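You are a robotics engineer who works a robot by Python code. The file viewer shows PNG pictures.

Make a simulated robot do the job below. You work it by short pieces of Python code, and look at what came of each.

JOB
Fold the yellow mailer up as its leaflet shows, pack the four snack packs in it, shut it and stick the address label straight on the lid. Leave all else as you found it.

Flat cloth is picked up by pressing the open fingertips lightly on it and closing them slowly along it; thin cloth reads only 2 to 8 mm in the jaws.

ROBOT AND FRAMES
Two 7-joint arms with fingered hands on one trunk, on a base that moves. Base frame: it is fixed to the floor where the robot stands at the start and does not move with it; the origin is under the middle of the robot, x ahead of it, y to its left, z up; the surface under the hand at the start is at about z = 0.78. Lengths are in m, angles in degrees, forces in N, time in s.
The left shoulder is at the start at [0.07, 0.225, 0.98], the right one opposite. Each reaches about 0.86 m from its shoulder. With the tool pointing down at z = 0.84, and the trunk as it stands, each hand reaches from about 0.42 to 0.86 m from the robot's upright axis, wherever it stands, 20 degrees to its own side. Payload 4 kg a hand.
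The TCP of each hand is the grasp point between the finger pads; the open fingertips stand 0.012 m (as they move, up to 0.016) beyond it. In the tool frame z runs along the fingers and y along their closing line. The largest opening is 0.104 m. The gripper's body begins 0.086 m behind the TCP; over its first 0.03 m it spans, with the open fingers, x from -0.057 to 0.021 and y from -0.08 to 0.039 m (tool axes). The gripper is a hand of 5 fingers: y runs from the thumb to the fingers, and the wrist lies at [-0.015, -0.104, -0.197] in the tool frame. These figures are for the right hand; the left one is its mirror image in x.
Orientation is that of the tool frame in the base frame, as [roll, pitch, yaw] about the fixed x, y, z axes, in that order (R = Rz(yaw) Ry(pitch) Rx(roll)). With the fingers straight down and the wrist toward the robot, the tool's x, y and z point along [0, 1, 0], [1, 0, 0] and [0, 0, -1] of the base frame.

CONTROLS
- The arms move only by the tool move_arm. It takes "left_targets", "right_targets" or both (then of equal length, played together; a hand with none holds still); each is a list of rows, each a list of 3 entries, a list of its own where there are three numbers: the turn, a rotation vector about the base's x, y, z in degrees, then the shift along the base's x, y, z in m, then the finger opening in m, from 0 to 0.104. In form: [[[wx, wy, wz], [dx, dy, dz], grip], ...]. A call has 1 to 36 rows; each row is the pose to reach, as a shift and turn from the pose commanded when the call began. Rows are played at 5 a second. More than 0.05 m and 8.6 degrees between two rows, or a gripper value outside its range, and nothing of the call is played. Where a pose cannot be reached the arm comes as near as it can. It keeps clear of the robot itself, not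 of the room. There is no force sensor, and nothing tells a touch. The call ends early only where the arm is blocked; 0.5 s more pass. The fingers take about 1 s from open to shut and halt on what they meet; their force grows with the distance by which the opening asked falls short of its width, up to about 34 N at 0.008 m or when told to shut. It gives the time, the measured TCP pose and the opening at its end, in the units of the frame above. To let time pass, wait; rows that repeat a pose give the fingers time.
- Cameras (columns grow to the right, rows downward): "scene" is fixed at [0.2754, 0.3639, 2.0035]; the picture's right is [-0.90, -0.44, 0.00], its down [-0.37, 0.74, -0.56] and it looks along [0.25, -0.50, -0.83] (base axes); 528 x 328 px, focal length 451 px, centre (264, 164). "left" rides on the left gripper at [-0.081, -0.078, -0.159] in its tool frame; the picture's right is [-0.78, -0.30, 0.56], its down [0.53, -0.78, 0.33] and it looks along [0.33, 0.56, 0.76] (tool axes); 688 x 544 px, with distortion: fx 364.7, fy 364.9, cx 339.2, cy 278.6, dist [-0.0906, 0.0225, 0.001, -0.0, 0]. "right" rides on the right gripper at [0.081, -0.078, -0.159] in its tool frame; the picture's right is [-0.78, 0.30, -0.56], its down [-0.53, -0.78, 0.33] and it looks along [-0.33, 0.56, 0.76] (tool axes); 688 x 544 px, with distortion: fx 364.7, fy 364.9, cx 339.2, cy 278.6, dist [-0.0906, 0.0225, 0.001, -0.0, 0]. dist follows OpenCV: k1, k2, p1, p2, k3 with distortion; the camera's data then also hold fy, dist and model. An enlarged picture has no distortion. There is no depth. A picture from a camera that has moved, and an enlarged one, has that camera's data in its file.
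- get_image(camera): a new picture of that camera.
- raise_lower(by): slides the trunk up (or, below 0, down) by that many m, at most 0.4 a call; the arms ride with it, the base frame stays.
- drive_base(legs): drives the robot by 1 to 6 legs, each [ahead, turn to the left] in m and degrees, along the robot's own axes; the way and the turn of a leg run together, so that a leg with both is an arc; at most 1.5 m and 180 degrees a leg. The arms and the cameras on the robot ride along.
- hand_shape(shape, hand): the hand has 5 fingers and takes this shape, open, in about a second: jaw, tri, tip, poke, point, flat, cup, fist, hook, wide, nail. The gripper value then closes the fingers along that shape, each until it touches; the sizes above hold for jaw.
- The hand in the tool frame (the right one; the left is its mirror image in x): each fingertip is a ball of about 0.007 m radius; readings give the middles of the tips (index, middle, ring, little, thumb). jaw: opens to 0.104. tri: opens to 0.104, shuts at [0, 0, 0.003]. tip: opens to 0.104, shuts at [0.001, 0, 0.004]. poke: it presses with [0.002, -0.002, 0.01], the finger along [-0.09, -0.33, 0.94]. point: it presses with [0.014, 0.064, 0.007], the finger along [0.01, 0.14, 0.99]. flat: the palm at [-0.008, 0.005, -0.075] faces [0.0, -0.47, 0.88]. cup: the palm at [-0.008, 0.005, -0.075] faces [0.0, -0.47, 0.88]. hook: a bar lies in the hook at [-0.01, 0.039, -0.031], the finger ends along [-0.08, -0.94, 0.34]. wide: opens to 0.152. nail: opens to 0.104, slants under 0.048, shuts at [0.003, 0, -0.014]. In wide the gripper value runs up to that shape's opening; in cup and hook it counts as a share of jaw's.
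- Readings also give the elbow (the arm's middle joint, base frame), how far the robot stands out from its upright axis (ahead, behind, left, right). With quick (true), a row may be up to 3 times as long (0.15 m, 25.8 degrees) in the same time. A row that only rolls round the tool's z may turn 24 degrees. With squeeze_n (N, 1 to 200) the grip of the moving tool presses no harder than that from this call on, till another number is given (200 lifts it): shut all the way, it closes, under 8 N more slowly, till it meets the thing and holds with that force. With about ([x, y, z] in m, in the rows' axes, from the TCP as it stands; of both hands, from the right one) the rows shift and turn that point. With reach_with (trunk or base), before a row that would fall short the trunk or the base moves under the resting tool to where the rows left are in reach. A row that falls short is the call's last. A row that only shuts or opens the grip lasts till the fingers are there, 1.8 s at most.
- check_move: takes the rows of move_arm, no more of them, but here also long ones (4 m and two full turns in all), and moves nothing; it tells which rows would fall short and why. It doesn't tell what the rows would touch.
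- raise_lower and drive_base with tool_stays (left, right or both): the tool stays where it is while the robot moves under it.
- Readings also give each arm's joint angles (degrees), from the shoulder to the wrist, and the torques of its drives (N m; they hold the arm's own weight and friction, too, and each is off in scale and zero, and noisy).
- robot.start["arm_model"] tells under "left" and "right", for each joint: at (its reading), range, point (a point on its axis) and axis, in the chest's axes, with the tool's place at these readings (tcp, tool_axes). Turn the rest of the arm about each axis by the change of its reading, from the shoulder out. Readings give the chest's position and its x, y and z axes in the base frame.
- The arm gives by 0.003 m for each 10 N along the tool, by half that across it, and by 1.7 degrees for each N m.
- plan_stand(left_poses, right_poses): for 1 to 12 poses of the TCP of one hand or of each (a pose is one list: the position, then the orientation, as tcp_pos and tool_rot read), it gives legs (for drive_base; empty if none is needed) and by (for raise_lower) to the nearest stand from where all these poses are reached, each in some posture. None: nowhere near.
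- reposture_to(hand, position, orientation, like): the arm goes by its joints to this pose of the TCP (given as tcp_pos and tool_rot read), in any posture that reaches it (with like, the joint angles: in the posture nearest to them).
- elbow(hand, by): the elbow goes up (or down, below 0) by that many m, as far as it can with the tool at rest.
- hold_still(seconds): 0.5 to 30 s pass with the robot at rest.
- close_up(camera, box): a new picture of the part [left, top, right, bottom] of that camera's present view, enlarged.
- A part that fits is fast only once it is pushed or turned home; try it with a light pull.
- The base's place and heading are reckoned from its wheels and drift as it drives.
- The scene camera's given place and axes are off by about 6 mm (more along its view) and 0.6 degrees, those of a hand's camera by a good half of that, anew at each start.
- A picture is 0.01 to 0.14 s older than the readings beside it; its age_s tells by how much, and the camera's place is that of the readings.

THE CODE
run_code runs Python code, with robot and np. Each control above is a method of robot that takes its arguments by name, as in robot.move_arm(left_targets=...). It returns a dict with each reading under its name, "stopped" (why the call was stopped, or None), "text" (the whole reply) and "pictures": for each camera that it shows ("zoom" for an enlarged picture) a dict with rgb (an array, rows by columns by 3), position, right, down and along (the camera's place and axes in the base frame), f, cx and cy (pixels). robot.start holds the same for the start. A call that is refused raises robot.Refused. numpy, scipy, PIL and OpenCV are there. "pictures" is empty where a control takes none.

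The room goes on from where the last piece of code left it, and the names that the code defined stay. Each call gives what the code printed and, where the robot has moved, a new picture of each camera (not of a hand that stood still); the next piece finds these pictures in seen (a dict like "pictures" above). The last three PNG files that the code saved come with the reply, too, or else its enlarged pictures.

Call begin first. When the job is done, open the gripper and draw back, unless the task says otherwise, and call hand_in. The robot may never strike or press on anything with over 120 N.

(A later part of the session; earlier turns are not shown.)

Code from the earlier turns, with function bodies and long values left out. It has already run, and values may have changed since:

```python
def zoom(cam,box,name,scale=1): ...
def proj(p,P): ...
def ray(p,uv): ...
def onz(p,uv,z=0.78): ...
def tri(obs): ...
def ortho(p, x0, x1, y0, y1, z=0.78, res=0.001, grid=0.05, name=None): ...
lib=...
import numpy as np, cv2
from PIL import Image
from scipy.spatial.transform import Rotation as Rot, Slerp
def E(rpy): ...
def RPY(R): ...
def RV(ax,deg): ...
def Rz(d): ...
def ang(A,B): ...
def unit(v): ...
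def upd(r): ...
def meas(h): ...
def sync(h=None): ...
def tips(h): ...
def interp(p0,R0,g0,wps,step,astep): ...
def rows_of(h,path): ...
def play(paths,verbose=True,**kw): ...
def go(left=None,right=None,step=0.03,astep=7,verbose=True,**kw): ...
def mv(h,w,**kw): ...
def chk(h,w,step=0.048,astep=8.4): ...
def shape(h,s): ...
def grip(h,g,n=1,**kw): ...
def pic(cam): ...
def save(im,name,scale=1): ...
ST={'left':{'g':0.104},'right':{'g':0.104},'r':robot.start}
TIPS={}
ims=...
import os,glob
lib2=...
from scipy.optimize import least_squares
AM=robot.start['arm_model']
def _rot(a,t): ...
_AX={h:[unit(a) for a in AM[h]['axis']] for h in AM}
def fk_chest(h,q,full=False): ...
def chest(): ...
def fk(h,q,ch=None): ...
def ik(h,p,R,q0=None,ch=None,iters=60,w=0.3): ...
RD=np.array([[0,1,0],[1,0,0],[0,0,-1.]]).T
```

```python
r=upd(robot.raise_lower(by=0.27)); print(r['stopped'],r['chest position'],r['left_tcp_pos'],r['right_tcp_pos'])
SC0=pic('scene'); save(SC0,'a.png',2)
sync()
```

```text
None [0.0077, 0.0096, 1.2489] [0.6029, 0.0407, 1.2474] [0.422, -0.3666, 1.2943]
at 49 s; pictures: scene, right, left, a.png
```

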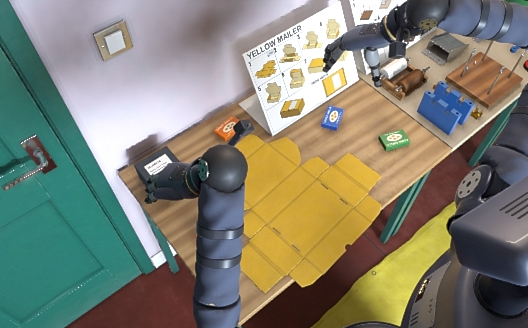

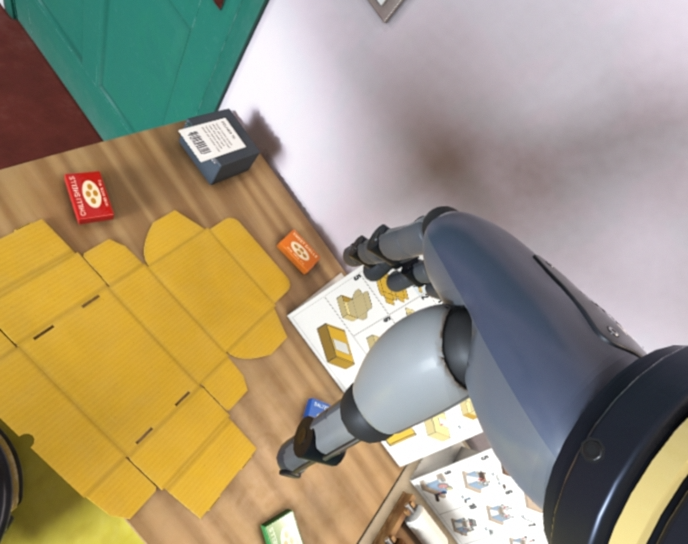

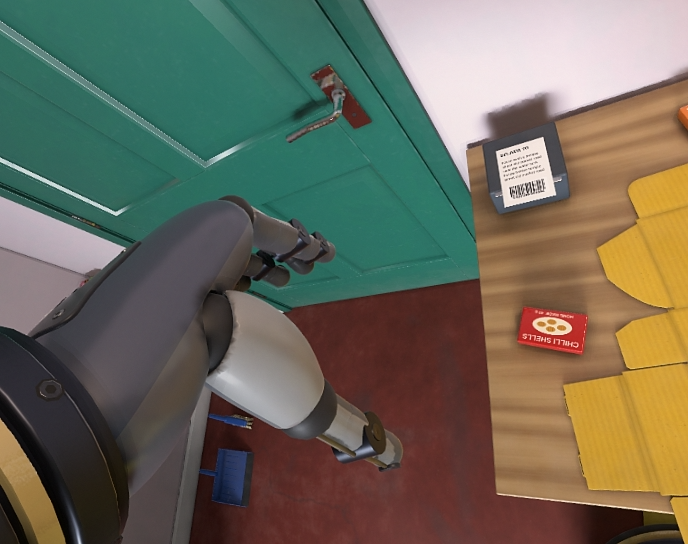

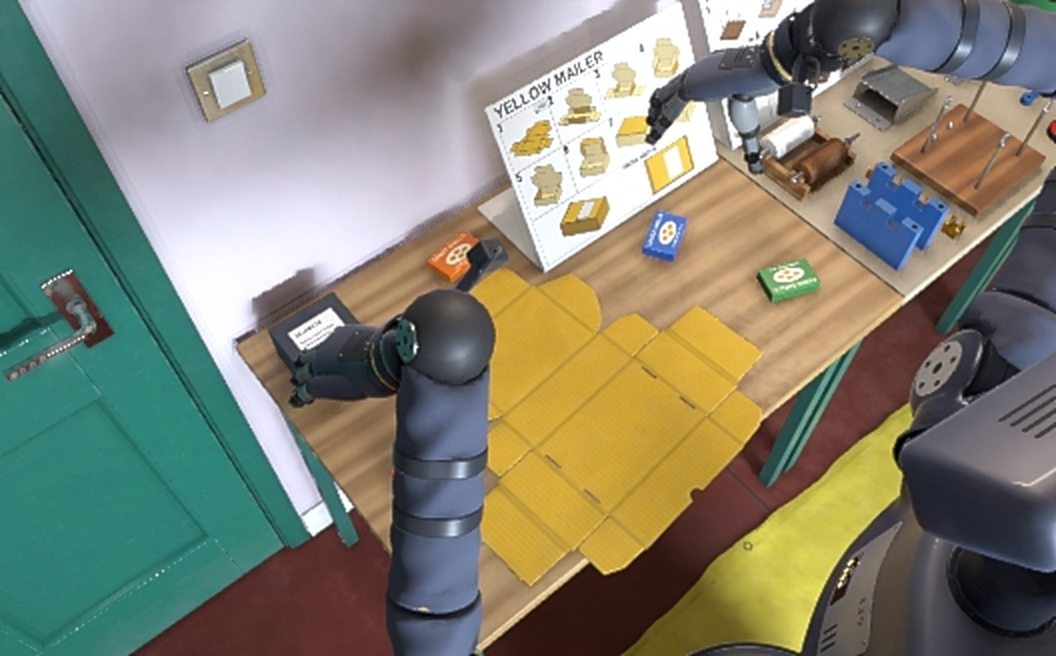

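```python
for h in AM:
    AM[h]['point']=(np.array(AM[h]['point'])+[0.0053,0.0082,0]).tolist(); AM[h]['tcp']=(np.array(AM[h]['tcp'])+[0.0053,0.0082,0]).tolist()
def repost(h,p,R,q=None):
    a=dict(hand=h,position=[float(x) for x in p],orientation=[float(x) for x in RPY(R)])
    if q is not None: a['like']=[float(x) for x in q]
    r=upd(robot.reposture_to(**a)); ST[h].update(p=np.array(p,float),R=R.copy())
    pm,Rm=meas(h);print(h,r['stopped'],pm,'err',np.round((pm-p)*1000,1),round(ang(Rm,R),1),r[h+'_joint angles'],r[h+'_elbow'])
    if np.linalg.norm(pm-p)>0.004: sync(h)
for h,s in (('right',-1),('left',1)):
    p=np.array([0.50,0.18*s,1.15]);R=Rz(-35*s)@RV([0,1,0],-15)@RD
    for q0 in ([30,30,0,90,60,-50,20],[30,30,0,90,-60,50,20],[30,30,0,90,0,-50,0],[30,30,0,90,0,50,0]):
        q,e,m=ik(h,p,R,q0=q0,iters=150);print(h,np.round(q),round(e,4),round(m),fk(h,q)[2][3])
```

```text
right [ 70.  68. -53. 127.  75. -61.  25.] 0.0 17 [ 0.2107 -0.5156  1.2104]
right [  40.   12.    7.  127. -135.  115.  172.] 0.0188 0 [ 0.3019 -0.2848  1.0141]
right [ 69.  68. -52. 127.  75. -61.  24.] 0.0 17 [ 0.2111 -0.5153  1.2089]
right [ 71.  68. -54. 127.  75. -60.  25.] 0.0 17 [ 0.2101 -0.5162  1.2127]
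left [ 74.  65. -57. 128.  72. -62.  29.] 0.0 16 [0.2267 0.5283 1.2144]
left [  41.    8.    5.  128. -139.  115.  172.] 0.0246 0 [0.3059 0.2853 1.0131]
left [ 73.  65. -56. 128.  72. -62.  29.] 0.0 16 [0.227  0.5279 1.213 ]
left [ 74.  66. -58. 128.  72. -61.  29.] 0.0 16 [0.2262 0.5287 1.2162]
at 49 s; pictures: none, as the robot has not moved
```

```python
for h,s in (('right',-1),('left',1)):
    p=np.array([0.56,0.20*s,1.18]);R=Rz(-25*s)@RV([0,1,0],-15)@RD
    q,e,m=ik(h,p,R,q0=[60,40,-40,110,60,-60,25],iters=150,w=0.1);print(h,np.round(q),round(e,4),round(m),fk(h,q)[2][3])
    repost(h,p,R,q)
r=upd(robot.drive_base(legs=[[-0.08,0],[0,-52],[0.10,0],[0,31]]));print(r['text']);sync()
```

```text
right [ 76.  61. -54. 117.  70. -68.  29.] 0.0 27 [ 0.2486 -0.4965  1.2161]
right None [ 0.5598 -0.2005  1.1809] err [-0.2 -0.5  0.9] 0.2 [72.6, 60.6, -51.2, 117.2, 68.3, -68.2, 29.0] [0.2429, -0.506, 1.2118]
left [ 77.  59. -56. 118.  67. -68.  32.] 0.0 26 [0.2595 0.5081 1.2215]
left None [0.5603 0.1994 1.1794] err [ 0.3 -0.6 -0.6] 0.4 [74.1, 57.5, -52.7, 118.0, 65.5, -70.4, 32.1] [0.255, 0.4958, 1.2129]
time_s: 63.5
left_tcp_pos: [0.5753, -0.0851, 1.1819]
left_tool_rot: [165.0, -0.1, 45.0]
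left_finger_gap: 0.0976
left_shape: jaw
left_fingertips: [[-0.0063, 0.0569, 0.0028], [0.0112, 0.0585, 0.0047], [0.0281, 0.0589, -0.0002], [0.0432, 0.0573, -0.0188], [0.0, -0.0599, 0.0006]]
left_joint angles: [73.4, 58.3, -52.4, 116.5, 66.6, -69.3, 30.3]
left_joint torques: [8.24, 0.94, 4.83, 0.38, -0.55, 0.91, 0.09]
left_elbow: [0.3914, 0.3028, 1.2133]
right_tcp_pos: [0.4381, -0.4614, 1.1815]
right_tool_rot: [165.1, -0.1, 95.0]
right_finger_gap: 0.1036
right_shape: jaw
right_fingertips: [[0.0062, 0.0588, 0.0031], [-0.0116, 0.0589, 0.0037], [-0.0278, 0.0583, 0.0002], [-0.0426, 0.0572, -0.0185], [-0.0001, -0.0585, 0.0029]]
right_joint angles: [73.8, 59.0, -52.9, 116.1, 67.9, -68.3, 29.0]
right_joint torques: [15.71, 2.61, 10.02, 0.43, -0.49, 1.02, 0.12]
right_elbow: [0.0426, -0.6342, 1.2148]
trunk travel left (down, up): [-0.749, 0.191]
robot x, y, heading: [-0.0167, -0.0776, -20.3]
stands out: [0.633, 0.27, 0.575, 0.578]
chest position: [-0.0165, -0.0766, 1.2563]
chest axes: [[0.9378, -0.3471, -0.0003], [0.3471, 0.9378, 0.0004], [0.0001, -0.0005, 1.0]]
at 64 s; pictures: scene, right, left
```

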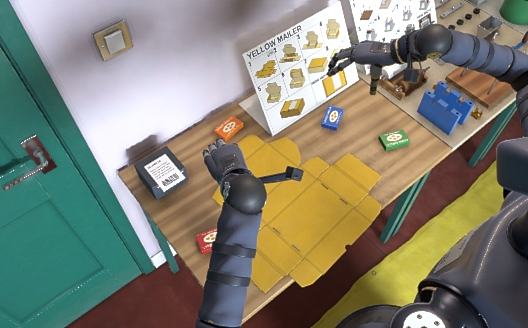

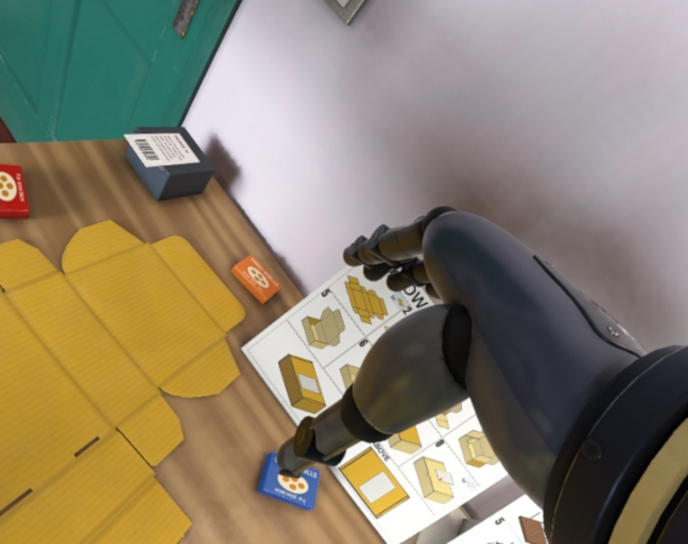

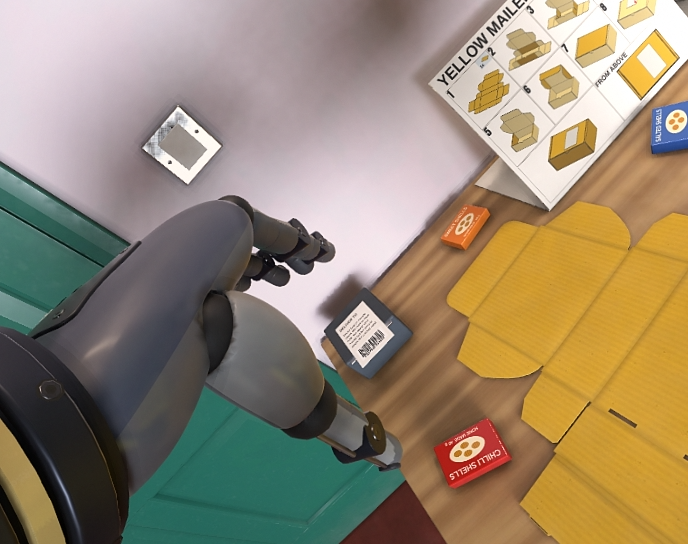

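```python
lib3=r'''
RD=np.array([[0,1,0],[1,0,0],[0,0,-1.]]).T
BF={'o':np.array([0.435,-0.27,0.0]),'yaw':-18.5}
def W(x,y=None,z=None):
    p=np.array([x,y,z],float) if y is not None else np.asarray(x,float)
    return BF['o']+p@Rz(BF['yaw']).T
def Bc(P): return (np.asarray(P,float)-BF['o'])@Rz(BF['yaw'])
def WR(R): return Rz(BF['yaw'])@R
def ori(yaw=0,pitch=0,roll=0):
    # box frame; pitch>0: fingers swing forward (toward tool +y); roll>0 about the hand's heading
    return WR(Rz(yaw)@RV([0,1,0],-pitch)@RV([1,0,0],roll)@RD)
CAMP={'left':np.array([-0.081,-0.078,-0.159]),'right':np.array([0.081,-0.078,-0.159])}
def lookpose(h,T,R,D):
    d=unit([-0.03 if h=='left' else 0.03,0.40,1.04])
    return np.asarray(T)-R@(d*D+CAMP[h])
VIEWS=[]
def snap(cam):
    p=dict(pic(cam)); p['cam']=cam
    if cam!='scene': p['tp'],p['tR']=meas(cam)
    return p
'''
open('lib3.py','w').write(lib3);exec(lib3)
VIEWS.append(snap('scene'))
def park(h):
    s=1 if h=='left' else -1
    return (W(0.05,0.30*s,1.16),ori(-10*s,10))
go(left=park('left'),right=park('right'),step=0.045,astep=8)
VIEWS.append(snap('scene'))
for h,s in (('left',1),('right',-1)):
    for (T,o,D) in (([0.08,0.0],(-20,-5,0),0.50),([0.02,0.1],(-5,-10,0),0.33),([0.05,0.02],(-70,0,0),0.36),([0.22,0.05],(-35,10,0),0.36),([0.0,-0.08],(-45,20,0),0.36)):
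        R=ori(o[0]*s,o[1],o[2]*s);p=lookpose(h,W(T[0],T[1]*s,0.78),R,D)
        q,e,m=ik(h,p,R);print(h,Bc(p),round(e,4),round(m))
        if e<0.003:
            mv(h,(p,R),step=0.045,astep=8); robot.hold_still(seconds=0.5); VIEWS.append(snap(h))
    mv(h,park(h),step=0.045,astep=8)
print(len(VIEWS))
ims=[cv2.resize(v['rgb'],(344,272),interpolation=cv2.INTER_AREA) for v in VIEWS]
while len(ims)%4: ims.append(ims[0]*0)
save(np.vstack([np.hstack(ims[i:i+4]) for i in range(0,len(ims),4)]),'a.png')
```

```text
left pos [ 0.5819 -0.0019  1.1597] err mm [ 4.3 -0.5 -0.3] deg 0.2 gap 0.0976 q [70.5, 68.3, -51.2, 121.0, 63.5, -75.1, 41.0]
right pos [ 0.3904 -0.5674  1.1569] err mm [ 3.2  3.  -3.1] deg 0.3 gap 0.1036 q [69.0, 71.8, -50.6, 113.7, 70.2, -68.2, 28.3]
left [0.0425 0.1142 1.0952] 0.0 33
left pos [ 0.515  -0.1753  1.0939] err mm [ 3.4 -0.1 -1.3] deg 0.1 gap 0.0976 q [74.8, 35.9, -63.2, 110.9, 59.3, -90.1, 48.3]
left [0.0139 0.1908 0.9336] 0.0 29
left pos [ 0.5128 -0.0928  0.9305] err mm [ 4.1  0.7 -3.1] deg 0.3 gap 0.0976 q [56.9, 47.0, -70.6, 113.9, 44.1, -79.6, 60.9]
left [0.1177 0.0991 0.9569] 0.0 52
left pos [ 0.5807 -0.2119  0.9577] err mm [2.6 1.5 0.8] deg 0.3 gap 0.0976 q [66.0, 31.1, -68.8, 77.9, 85.9, -60.1, -29.8]
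left [0.2056 0.1708 0.9453] 0.0 57
left pos [ 0.6874 -0.1721  0.9453] err mm [ 3.3  1.1 -0. ] deg 0.2 gap 0.0976 q [62.3, 35.8, -67.3, 74.2, 66.4, -42.1, 1.1]
left [-0.0127  0.0609  0.9287] 0.0 23
left pos [ 0.4443 -0.2083  0.9302] err mm [ 2.  -0.1  1.5] deg 0.4 gap 0.0976 q [37.4, 43.6, -64.4, 120.7, 23.3, -44.5, 34.6]
left pos [ 0.5781 -0.0031  1.161 ] err mm [ 0.5 -1.7  1. ] deg 0.4 gap 0.0976 q [64.6, 65.6, -43.5, 120.9, 62.4, -78.9, 39.6]
right [ 0.0425 -0.1142  1.0952] 0.0 33
right pos [ 0.4405 -0.3888  1.0928] err mm [ 1.4  3.  -2.4] deg 0.1 gap 0.1036 q [74.3, 42.4, -62.1, 110.7, 63.7, -85.7, 39.9]
right [ 0.0139 -0.1908  0.9336] 0.0 31
right pos [ 0.3882 -0.4522  0.9338] err mm [0.5 3.1 0.2] deg 0.2 gap 0.1036 q [56.1, 53.3, -68.1, 112.6, 48.9, -73.9, 50.8]
right [ 0.1177 -0.0991  0.9569] 0.0 49
right pos [ 0.5145 -0.3999  0.9555] err mm [-0.7  1.4 -1.4] deg 0.3 gap 0.1036 q [64.7, 33.4, -65.5, 74.9, 90.5, -63.9, -40.3]
right [ 0.2056 -0.1708  0.9453] 0.0 58
right pos [ 0.5758 -0.4942  0.9444] err mm [ 0.1  3.  -0.9] deg 0.1 gap 0.1036 q [61.7, 36.7, -64.1, 69.3, 76.1, -43.0, -13.5]
right [-0.0127 -0.0609  0.9287] 0.0 24
right pos [ 0.4034 -0.3202  0.931 ] err mm [-0.3  3.6  2.3] deg 0.2 gap 0.1036 q [36.5, 51.9, -61.5, 120.3, 36.5, -36.2, 23.1]
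right pos [ 0.3882 -0.5684  1.1565] err mm [ 1.   2.  -3.5] deg 0.3 gap 0.1036 q [62.6, 70.9, -43.6, 114.0, 69.1, -69.6, 27.3]
12
at 96 s; pictures: scene, right, left, a.png
```

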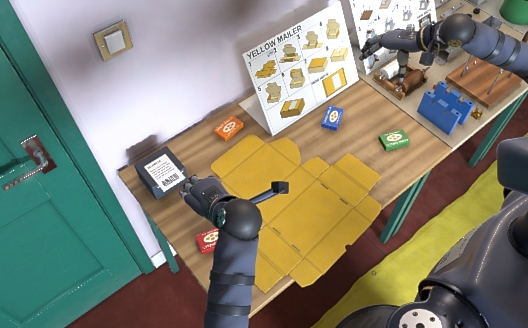

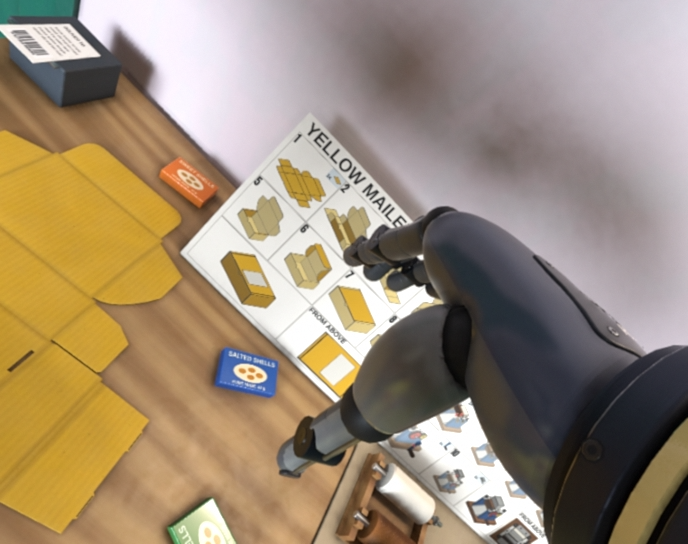

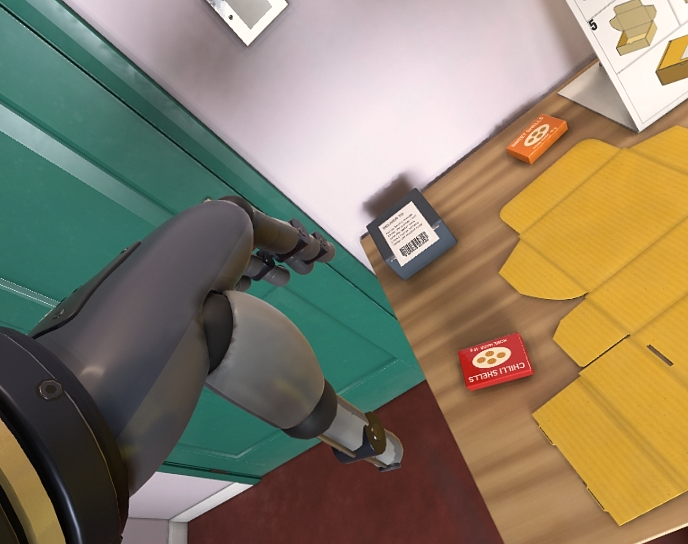

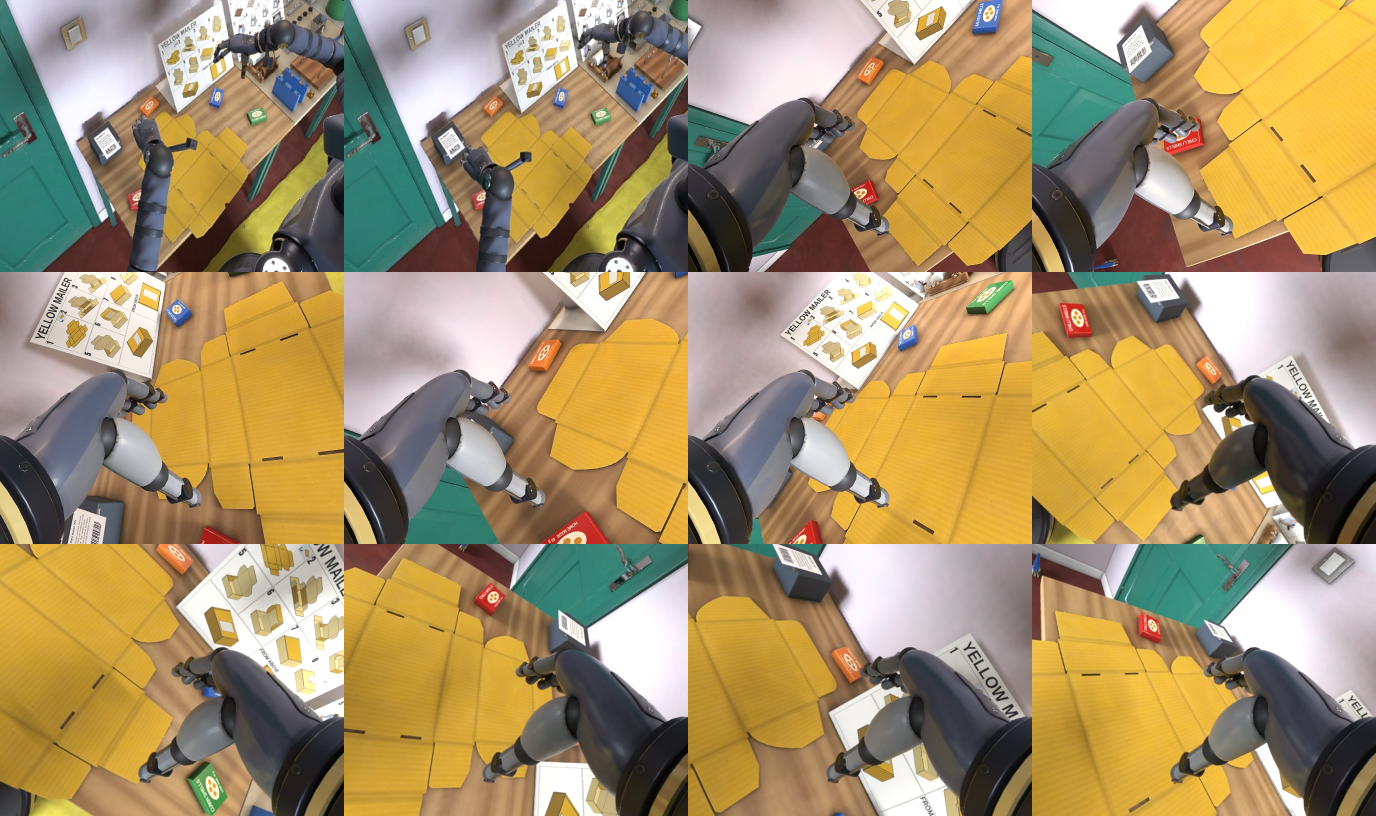

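```python
lib4=r'''
def orthoB(p,x0,x1,y0,y1,z=0.78,res=0.001,grid=0,name=None):
    xs=x1-np.arange(int(round((x1-x0)/res)))*res;ys=y1-np.arange(int(round((y1-y0)/res)))*res
    X,Y=np.meshgrid(xs,ys,indexing='ij')
    uv=proj(p,W(np.stack([X,Y,np.full_like(X,z)],-1))); uv=np.nan_to_num(uv,nan=-10).astype(np.float32)
    im=cv2.remap(np.ascontiguousarray(p['rgb']),uv[...,0],uv[...,1],cv2.INTER_CUBIC)
    if grid: im=gridB(im,x0,x1,y0,y1,res,grid)
    if name: save(im,name)
    return im
def gridB(im,x0,x1,y0,y1,res,grid):
    ov=im.copy();gx=np.arange(np.ceil(x0/grid)*grid,x1,grid);gy=np.arange(np.ceil(y0/grid)*grid,y1,grid)
    for x in gx: r=int(round((x1-x)/res));cv2.line(ov,(0,r),(im.shape[1],r),(0,0,255),1)
    for y in gy: c=int(round((y1-y)/res));cv2.line(ov,(c,0),(c,im.shape[0]),(0,0,255),1)
    im=cv2.addWeighted(im,0.8,ov,0.2,0)
    for x in gx: cv2.putText(im,"%.0f"%(x*1000),(2,int(round((x1-x)/res))-2),0,0.4,(255,255,255),1)
    for y in gy: cv2.putText(im,"%.0f"%(y*1000),(int(round((y1-y)/res))+2,12),0,0.4,(255,255,255),1)
    return im
CAL={'left':np.zeros(6),'right':np.zeros(6),'scene':np.zeros(6)}
def cor(p,cam=None,c=None):
    cam=cam or p['cam'];c=CAL[cam] if c is None else c
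    raw=p.get('raw') or {k:np.array(p[k]) for k in('position','right','down','along')}
    A=np.array([raw['right'],raw['down'],raw['along']]).T
    u,_,vt=np.linalg.svd(A);A=u@vt
    B=A@Rot.from_rotvec(c[3:]).as_matrix()
    q=dict(p);q.update(raw=raw,cam=cam,position=raw['position']+A@c[:3],right=B[:,0],down=B[:,1],along=B[:,2]);return q
'''
open('lib4.py','w').write(lib4);exec(lib4)
X0,X1,Y0,Y1,RES=-0.2,0.5,-0.42,0.36,0.0005
OR=[orthoB(v,X0,X1,Y0,Y1,res=RES) for v in VIEWS]
def okmask(im):
    hsv=cv2.cvtColor(im,cv2.COLOR_RGB2HSV)
    m=((hsv[...,1]>70)&(hsv[...,0]>6)&(hsv[...,0]<32)&(hsv[...,2]>70)).astype(np.uint8)
    m=cv2.morphologyEx(m,cv2.MORPH_CLOSE,np.ones((19,19),np.uint8))
    return cv2.erode(m,np.ones((9,9),np.uint8))
def feat(im):
    f=im.astype(np.float32)+8
    a=(f[...,1]-f[...,2])/f.sum(2)*3
    g=np.log(f.mean(2))
    return cv2.GaussianBlur(a+0.7*(g-cv2.GaussianBlur(g,(0,0),15)),(0,0),1.5)
MK=[okmask(o) for o in OR];FT=[feat(o) for o in OR]
pts=[]
for i in (2,7,4,9,5,3,8):
    c=cv2.goodFeaturesToTrack(FT[i],80,0.04,30,mask=cv2.erode(MK[i],np.ones((41,41),np.uint8)),blockSize=13)
    for k in c[:,0]:
        if all(np.hypot(*(k-q[1]))>24 for q in pts): pts.append((i,k))
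OBS=[];PT=[];w=18;sr=26
for i,k in pts:
    c,r=int(k[0]),int(k[1])
    if min(c,r)<w+sr or r>=FT[0].shape[0]-w-sr or c>=FT[0].shape[1]-w-sr: continue
    T=FT[i][r-w:r+w+1,c-w:c+w+1];ob=[]
    for j in range(1,len(VIEWS)):
        m=cv2.matchTemplate(FT[j][r-w-sr:r+w+sr+1,c-w-sr:c+w+sr+1],T,cv2.TM_CCOEFF_NORMED)
        _,mx,_,(a,b)=cv2.minMaxLoc(m)
        if mx>0.85 and 0<a<2*sr and 0<b<2*sr:
            cc,rr=c+a-sr,r+b-sr
            if MK[j][rr-w:rr+w+1,cc-w:cc+w+1].min()>0:
                ob.append((j,proj(VIEWS[j],W(X1-rr*RES,Y1-cc*RES,0.78))))
    if len(ob)>=3:
        OBS+=[(len(PT),j,uv) for j,uv in ob];PT.append(W(X1-r*RES,Y1-c*RES,0.78))
PT=np.array(PT);print(len(PT),len(OBS),np.bincount([o[1] for o in OBS]))
oi=np.array([o[0] for o in OBS]);oj=np.array([o[1] for o in OBS]);ouv=np.array([o[2] for o in OBS])
def resid(x):
    cal={'left':x[:6],'right':x[6:12],'scene':x[12:18]};P=x[18:].reshape(-1,3);out=np.zeros_like(ouv)
    for j in set(oj):
        v=cor(VIEWS[j],c=cal[VIEWS[j]['cam']]);out[oj==j]=proj(v,P[oi[oj==j]])-ouv[oj==j]
    sg=np.r_[[0.003]*3,[0.006]*3,[0.003]*3,[0.006]*3,[0.012]*3,[0.015]*3]
    return np.r_[out.ravel(),x[:18]/sg*0.7,(P[:,2]-0.782)/0.02]
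sol=least_squares(resid,np.r_[np.zeros(18),PT.ravel()],loss='soft_l1',x_scale=0.001)
print(sol.x[:18].reshape(3,6));rr=resid(sol.x)[:2*len(OBS)].reshape(-1,2)
print([(j,round(float(np.median(np.hypot(*rr[oj==j].T))),2)) for j in set(oj)])
PB=Bc(sol.x[18:].reshape(-1,3))
for k in np.argsort(PB[:,0]): print(np.round(PB[k]*1000,1),(oi==k).sum())
```

```text
52 295 [ 0 25 41 25 30 13 24 38 24 33 14 28]
[[-0.0005  0.0063 -0.001   0.0043  0.0054  0.0008]
 [ 0.0012  0.0006 -0.0017 -0.0025 -0.0015  0.0059]
 [-0.0079 -0.0035  0.0023  0.      0.0043  0.0043]]
[(np.int64(1), 0.31), (np.int64(2), 0.36), (np.int64(3), 0.63), (np.int64(4), 0.61), (np.int64(5), 0.81), (np.int64(6), 1.41), (np.int64(7), 0.44), (np.int64(8), 0.35), (np.int64(9), 0.62), (np.int64(10), 0.41), (np.int64(11), 0.7)]
[ -79.8 -182.5  784. ] 5
[-77.4 178.2 782.9] 4
[ -77.1 -114.2  783.1] 5
[ -76.1 -188.9  783.5] 5
[-75.9 137.4 791.6] 4
[-74.8 115.  781.7] 4
[-73.9 154.2 784. ] 4
[-71.4 191.  783.2] 5
[ -69.8 -290.9  766.1] 4
[-64.4 263.1 784.4] 3
[ -54.9 -110.8  783.5] 5
[ -53.4 -268.4  784.4] 3
[-52.9 108.8 782.7] 4
[-49.2 267.2 783.9] 4
[ -28.9 -268.6  783.9] 3
[ -25.6 -111.   783.3] 7
[-25.  267.  783.7] 4
[-23.6 108.  782.8] 7
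[  23.6 -111.3  783.6] 6
[  24.9 -270.2  783.6] 3
[ 25.6 108.  782.8] 7
[ 28.1 266.9 784.1] 4
[  49.2 -270.6  783.4] 3
[  51.7 -111.3  783.7] 7
[ 55.5 107.9 782.8] 7
[  64.3 -266.3  784. ] 5
[ 69.5 263.5 782.8] 4
[  74.5 -116.5  783.4] 6
[  75.2 -143.9  781.7] 7
[  76.8 -183.6  783.5] 7
[ 77.4 114.5 782.5] 6
[ 78.3 130.1 784.7] 7
[ 79.4 156.5 781.3] 8
[ 79.8 180.1 783.6] 7
[ 127.1 -183.4  783.4] 9
[129.  178.4 784.1] 8
[141.9 155.  784.2] 8
[ 148.6 -109.4  781.4] 9
[148.9 105.5 783.4] 8
[157.9 124.1 783.8] 8
[211.9 166.3 783.5] 8
[ 259.8 -169.9  784.7] 10
[263.  163.2 783.8] 8
[ 285.4 -111.5  783.7] 6
[287.6 104.4 783.1] 5
[295.4  98.6 783.5] 6
[391.4 -16.9 784.8] 7
[ 394.2 -100.1  787. ] 5
[406.4 -99.6 795.1] 5
[420.1 -40.  800.1] 3
[422.3 -75.4 799.6] 4
[ 444.3 -107.3  789.4] 4
at 96 s; pictures: none, as the robot has not moved
```

```python
CAL.update(left=sol.x[:6].copy(),right=sol.x[6:12].copy(),scene=sol.x[12:18].copy())
BF['o']=W(0.0,-0.0015,0)
X0,X1,Y0,Y1,RES=-0.17,0.47,-0.32,0.32,0.0005
acc=0;ws=0
for v in VIEWS[2:]:
    v=cor(v);o=orthoB(v,X0,X1,Y0,Y1,z=0.7833,res=RES)
    m=cv2.GaussianBlur(okmask(o).astype(np.float32),(0,0),6)**4+1e-4*(o.sum(2)>0)
    if v['cam']=='left': m*=3
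    acc=acc+o*m[...,None];ws=ws+m[...,None]
mos=(acc/(ws+1e-9)).astype(np.uint8)
f=mos.astype(np.float32);mos2=np.clip(f+2.5*(cv2.GaussianBlur(f,(0,0),1)-cv2.GaussianBlur(f,(0,0),8)),0,255).astype(np.uint8)
save(gridB(mos2,X0,X1,Y0,Y1,RES,0.05),'a.png')
def snap(cam):
    if cam!='scene': upd(robot.hold_still(seconds=0.5))
    return cor(dict(pic(cam)),cam)
```

```text
at 96 s; pictures: a.png
```

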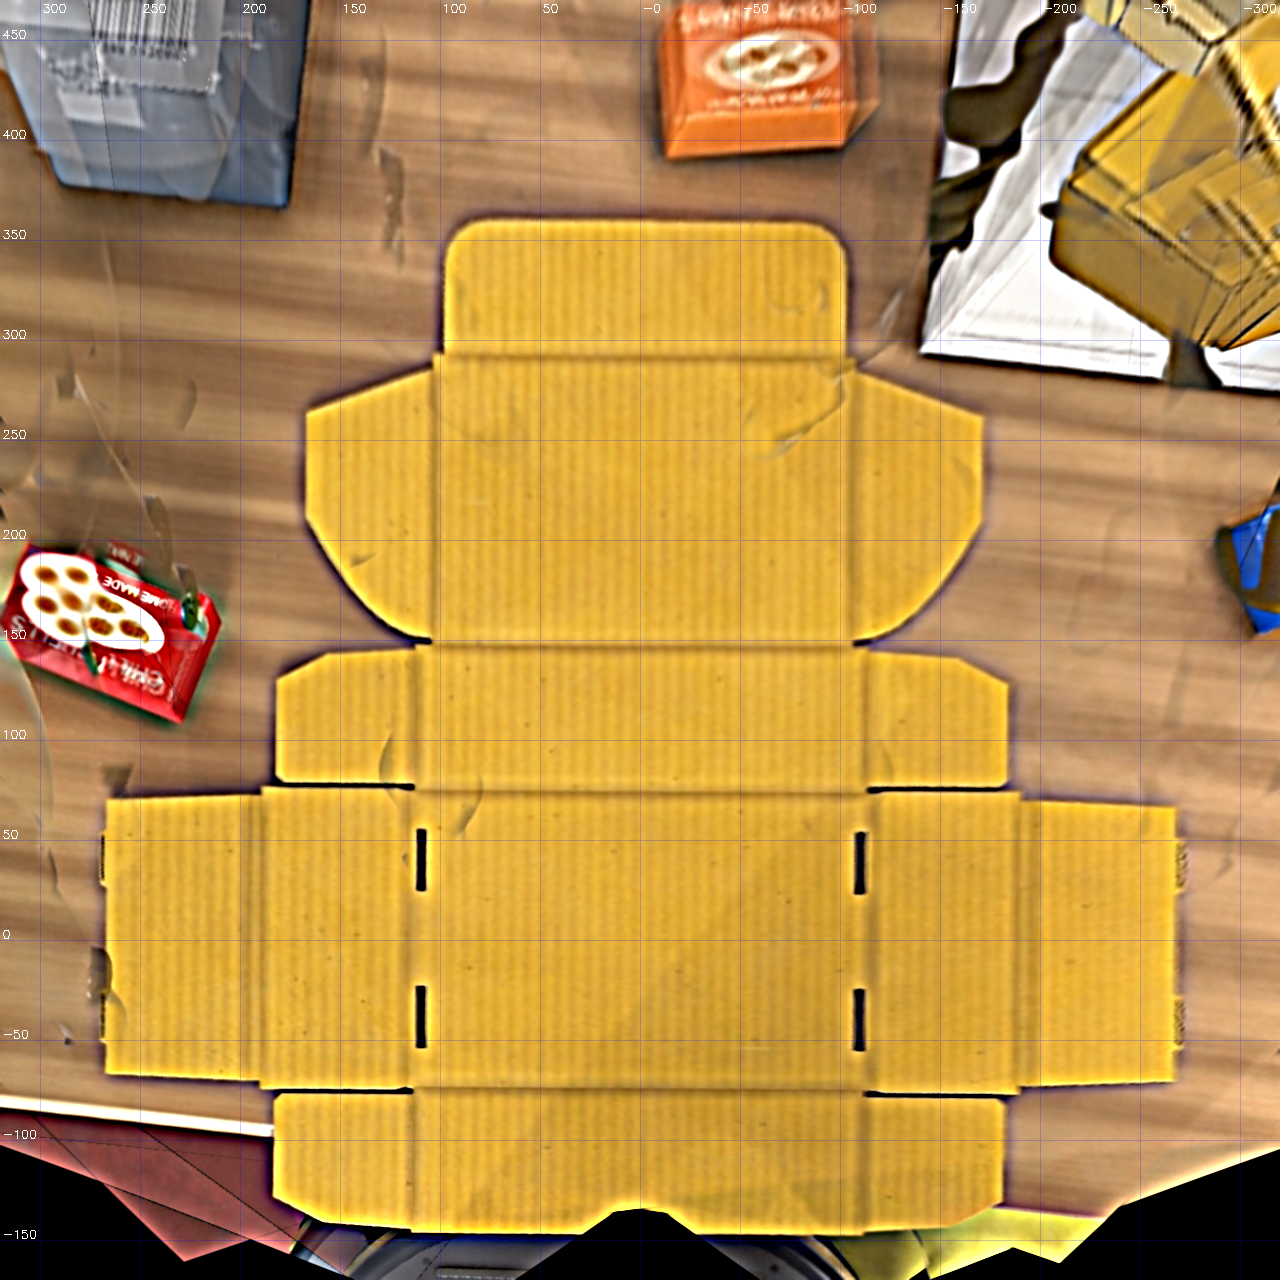

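```python
BF['yaw']=-18.85
upd(robot.hold_still(seconds=0.5));sync()
pL=W(0.10,0.10,1.08);RL=ori(0,0)
RR=ori(90,62);pR=lookpose('right',pL+RL@np.array([0,0.01,-0.035]),RR,0.30)
print(Bc(pR),ik('right',pR,RR),ik('left',pL,RL))
print(chk('right',(pR,RR)))
```

```text
[ 0.1991 -0.0207  1.1456] (array([ 71.8964,   3.35  ,   2.2946,  17.    ,  97.3078, -94.504 , -90.1284]), np.float64(0.011345858263435744), np.float64(14.999999999005773)) (array([ 91.3714,  30.5874, -88.4842, 101.7649,  56.4637, -80.9706,  75.0811]), np.float64(1.1524299964708086e-16), np.float64(34.029429999854585))
right hand would fall short: row 1 (row 1: the arm is stretched; short by 0.007 m and 2.0 degrees; the last pose is in reach with the trunk moved by -0.1 m; with reach_with the robot looks for a place from which the rows are in reach)
right fingertips at the last pose, as now bent (base frame): [[0.62, -0.325, 1.198], [0.636, -0.329, 1.199], [0.651, -0.338, 1.201], [0.66, -0.359, 1.208], [0.607, -0.38, 1.096]]
at 99 s; pictures: scene
```

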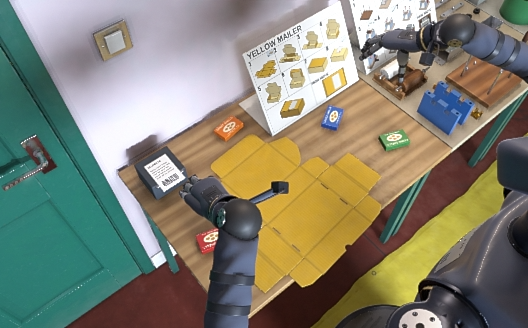

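```python
pL=W(0.14,0.08,1.06);RL=ori(-35,0)
RR=ori(55,62);pR=lookpose('right',pL+RL@np.array([0,0.01,-0.035]),RR,0.33)
print(Bc(pR),ik('right',pR,RR),ik('left',pL,RL))
mv('left',(pL,RL),step=0.045,astep=8)
mv('right',[(W(0.05,-0.15,1.16),ori(40,40)),(pR,RR)],step=0.04,astep=7)
def handview(v,h,xoff=0.0,res=0.0005):
    p,R=meas(h);ys=np.arange(-0.11,0.13,res);zs=np.arange(-0.17,0.03,res)
    Z,Y=np.meshgrid(zs,ys,indexing='ij')
    uv=np.nan_to_num(proj(v,p+np.stack([np.full_like(Y,xoff),Y,Z],-1)@R.T),nan=-10).astype(np.float32)
    im=cv2.remap(np.ascontiguousarray(v['rgb']),uv[...,0],uv[...,1],cv2.INTER_CUBIC);ov=im.copy()
    for y in np.arange(-0.1,0.13,0.02): c=int(round((y+0.11)/res));cv2.line(ov,(c,0),(c,999),(255,255,0) if abs(y)>1e-6 else (255,0,0),1)
    for z in np.arange(-0.16,0.03,0.02): c=int(round((z+0.17)/res));cv2.line(ov,(0,c),(999,c),(255,255,0) if abs(z)>1e-6 else (255,0,0),1)
    return cv2.addWeighted(im,0.7,ov,0.3,0)
HV=[]
for s,g in (('jaw',None),('jaw',0.03),('jaw',0.0),('nail',0.044),('point',None),('poke',None),('flat',None),('hook',None),('tri',0.0)):
    if g is None or s!='jaw': shape('left',s)
    if g is not None: grip('left',g,verbose=False)
    upd(robot.hold_still(seconds=1.0))
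    z=robot.close_up(camera='right',box=[0,90,380,390])['pictures']['zoom'];v=cor(dict(z),'right')
    im=handview(v,'left',-0.005);cv2.putText(im,f'{s} {g}',(5,20),0,0.6,(255,255,255),2);HV.append(im)
    TIPS[s,g,'s']=ST['r']['left_fingertips']
save(np.vstack([np.hstack(HV[i:i+3]) for i in (0,3,6)]),'a.png')
```

```text
[ 0.1355 -0.1005  1.1292] (array([ 28.9092,  19.1076,  -3.1966,  92.0529,  98.6378, -53.1786, -58.9865]), np.float64(2.803346960674328e-16), np.float64(42.107551345373665)) (array([ 76.7266,  28.8692, -70.8394,  87.8063,  63.8943, -67.4771,  23.6608]), np.float64(2.409497002155222e-16), np.float64(47.52292774898429))
left pos [ 0.5928 -0.2394  1.0578] err mm [-0.1  1.5 -2.2] deg 0.4 gap 0.0976 q [69.5, 26.2, -59.8, 88.1, 57.2, -74.1, 20.0]
right pos [ 0.531  -0.41    1.1301] err mm [0.7 0.3 0.9] deg 0.5 gap 0.1036 q [34.4, 36.6, -24.8, 92.0, 123.3, -34.6, -68.4]
at 131 s; pictures: scene, right, left, a.png
```

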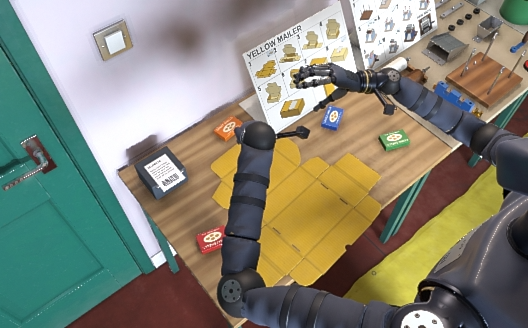

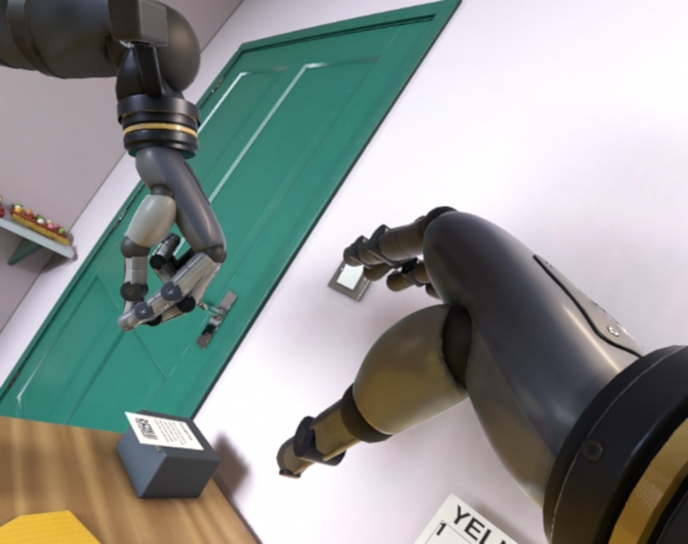

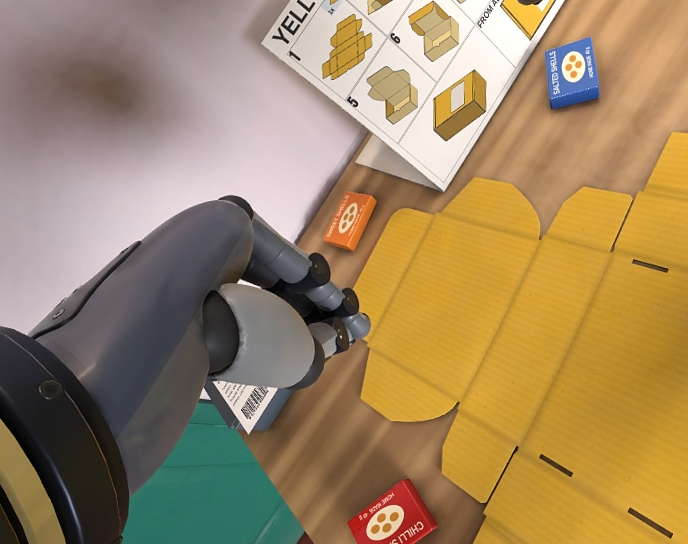

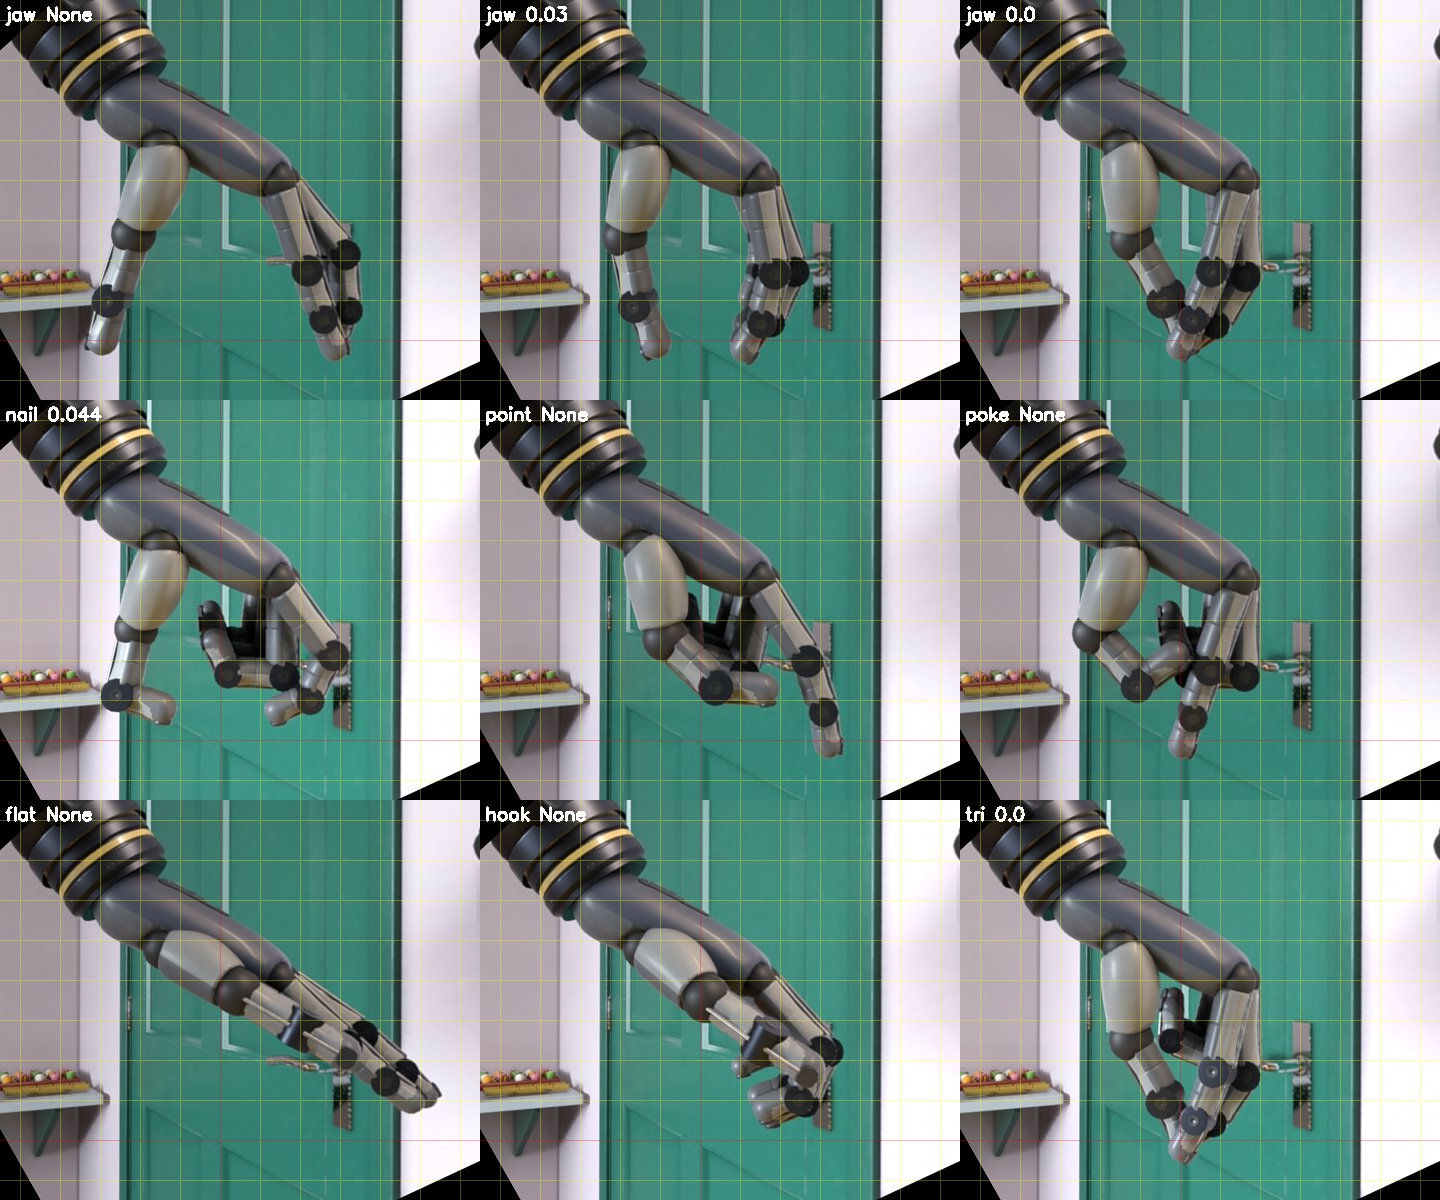

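```python
lib5=r'''
def settle(t=0.5): return upd(robot.hold_still(seconds=t))
def tau(h): return np.array(ST['r'][h+'_joint torques'])
def force(h,t0):
    q=ST['r'][h+'_joint angles'];c,C=chest();p,R,pts,axs=fk_chest(h,q,True)
    J=np.cross(axs,p-pts)@C.T
    w=np.array([1,1,1,1,2,2,2.])
    return np.linalg.lstsq(J*w[:,None],-(tau(h)-t0)*w,rcond=None)[0]@Rz(BF['yaw'])
def tipsB(h): return np.round(Bc(tips(h))*1000,1)
def MIR(h,v): v=np.array(v,float); return v*np.array([-1,1,1]) if h=='left' else v
def at(h,Pb,R,off=(0,0,0),g=None,n=None):
    # pose that puts tool point off (right-hand numbers) at box point Pb (mm)
    return (W(np.array(Pb,float)/1000)-R@MIR(h,off),R,g,n)
def reach(h,wps):
    q=None;out=[]
    for w in wps:
        q,e,m=ik(h,w[0],w[1],q0=q,iters=40,w=0.1);out.append('%.0f'%m if e<0.003 else 'X%.0f'%(e*1000))
    return out
def szoom(name='a.png',box=(200,110,400,310),scale=2):
    return cor(dict(zoom('scene',box,name,scale)),'scene')
'''
open('lib5.py','w').write(lib5);exec(lib5)
go(left=[(W(0.0,0.25,1.05),ori(-35,0))],right=[(W(0.05,-0.15,1.10),ori(55,20),0.05)],step=0.04)
shape('left','flat')
RH=ori(70,0)
print(reach('right',[at('right',(20,-30,z),RH) for z in (900,795)]))
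mv('right',[at('right',(20,-30,900),RH),at('right',(20,-30,806),RH)])
settle(1);t0=tau('right')
for z in (802,799,797,796,795,794,793,792):
    mv('right',at('right',(20,-30,z),RH),verbose=False);settle()
    print(z,np.round(Bc(meas('right')[0])*1000,1),tipsB('right')[:,2],np.round(force('right',t0),1))
```

```text
left pos [ 0.5165 -0.0321  1.0486] err mm [ 1.2  2.7 -1.4] deg 0.4 gap 0.0001 q [54.4, 65.9, -50.3, 122.4, 70.2, -67.3, 18.6]
right pos [ 0.4323 -0.4296  1.1044] err mm [-1.1 -0.1  4.4] deg 0.2 gap 0.0496 q [57.8, 60.1, -49.6, 108.9, 94.5, -51.0, -18.3]
['47', '54']
right pos [ 0.4447 -0.3047  0.8113] err mm [0.9 1.6 5.3] deg 0.3 gap 0.0496 q [48.3, 32.1, -72.7, 86.4, 71.8, -47.3, -27.0]
802 [ 19.3 -29.1 806.6] [802.5 801.8 806.8 818.6 804.3] [ 0.1  1.2 -0.8]
799 [ 21.2 -27.6 802.6] [798.5 797.8 802.8 814.6 800.3] [ 0.4  0.5 -0.5]
797 [ 19.6 -28.8 800.7] [796.6 795.9 800.9 812.7 798.4] [-0.4 -0.6  0.3]
796 [ 19.9 -29.8 799.7] [795.6 794.9 799.9 811.7 797.4] [ 0.3  0.7 -0.5]
795 [ 19.7 -29.5 798.3] [794.2 793.5 798.5 810.3 796. ] [ 0.1  0.4 -0.4]
794 [ 19.3 -30.  796.2] [792.1 791.4 796.4 808.2 793.9] [-0.  -0.1  0.4]
793 [ 18.9 -28.9 796.4] [792.3 791.6 796.6 808.4 794.1] [-0.   0.2  0.1]
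792 [ 20.  -28.7 794.8] [790.7 790.  795.  806.8 792.5] [-0.2  0.2 -0.1]
at 149 s; pictures: scene, right, left
```

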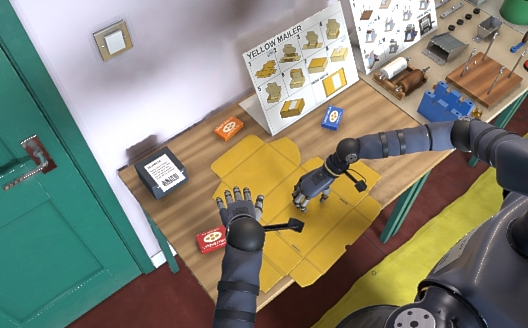

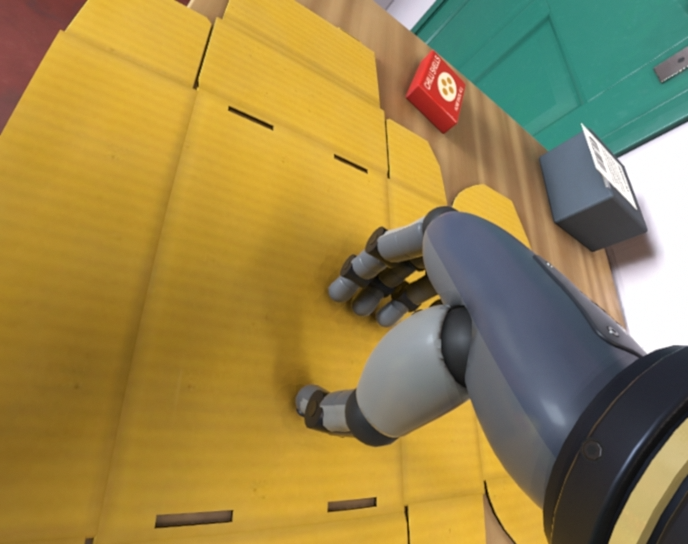

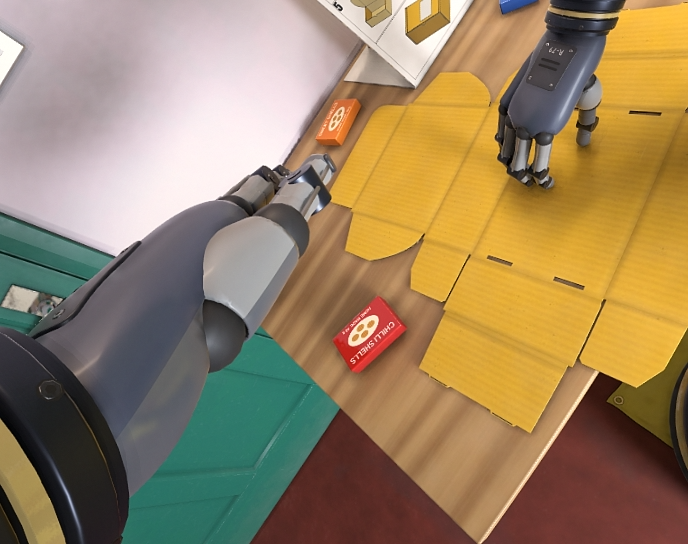

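```python
for z in range(791,780,-1):
    mv('right',at('right',(20,-30,z),RH),verbose=False);settle()
    F=force('right',t0)
    print(z,np.round(Bc(meas('right')[0])*1000,1),tipsB('right')[:,2],np.round(F,1))
    if abs(F[2])>5: break
```

```text
791 [ 20.2 -28.6 794.5] [790.5 789.7 794.7 806.6 792.1] [0.8 1.1 2.1]
790 [ 20.4 -28.5 794.5] [790.5 789.7 794.7 806.4 792.1] [1.2 0.3 4.3]
789 [ 19.9 -28.6 794.3] [790.5 789.7 794.7 806.5 791.7] [ 0.2 -0.5  6.5]
at 153 s; pictures: scene
```

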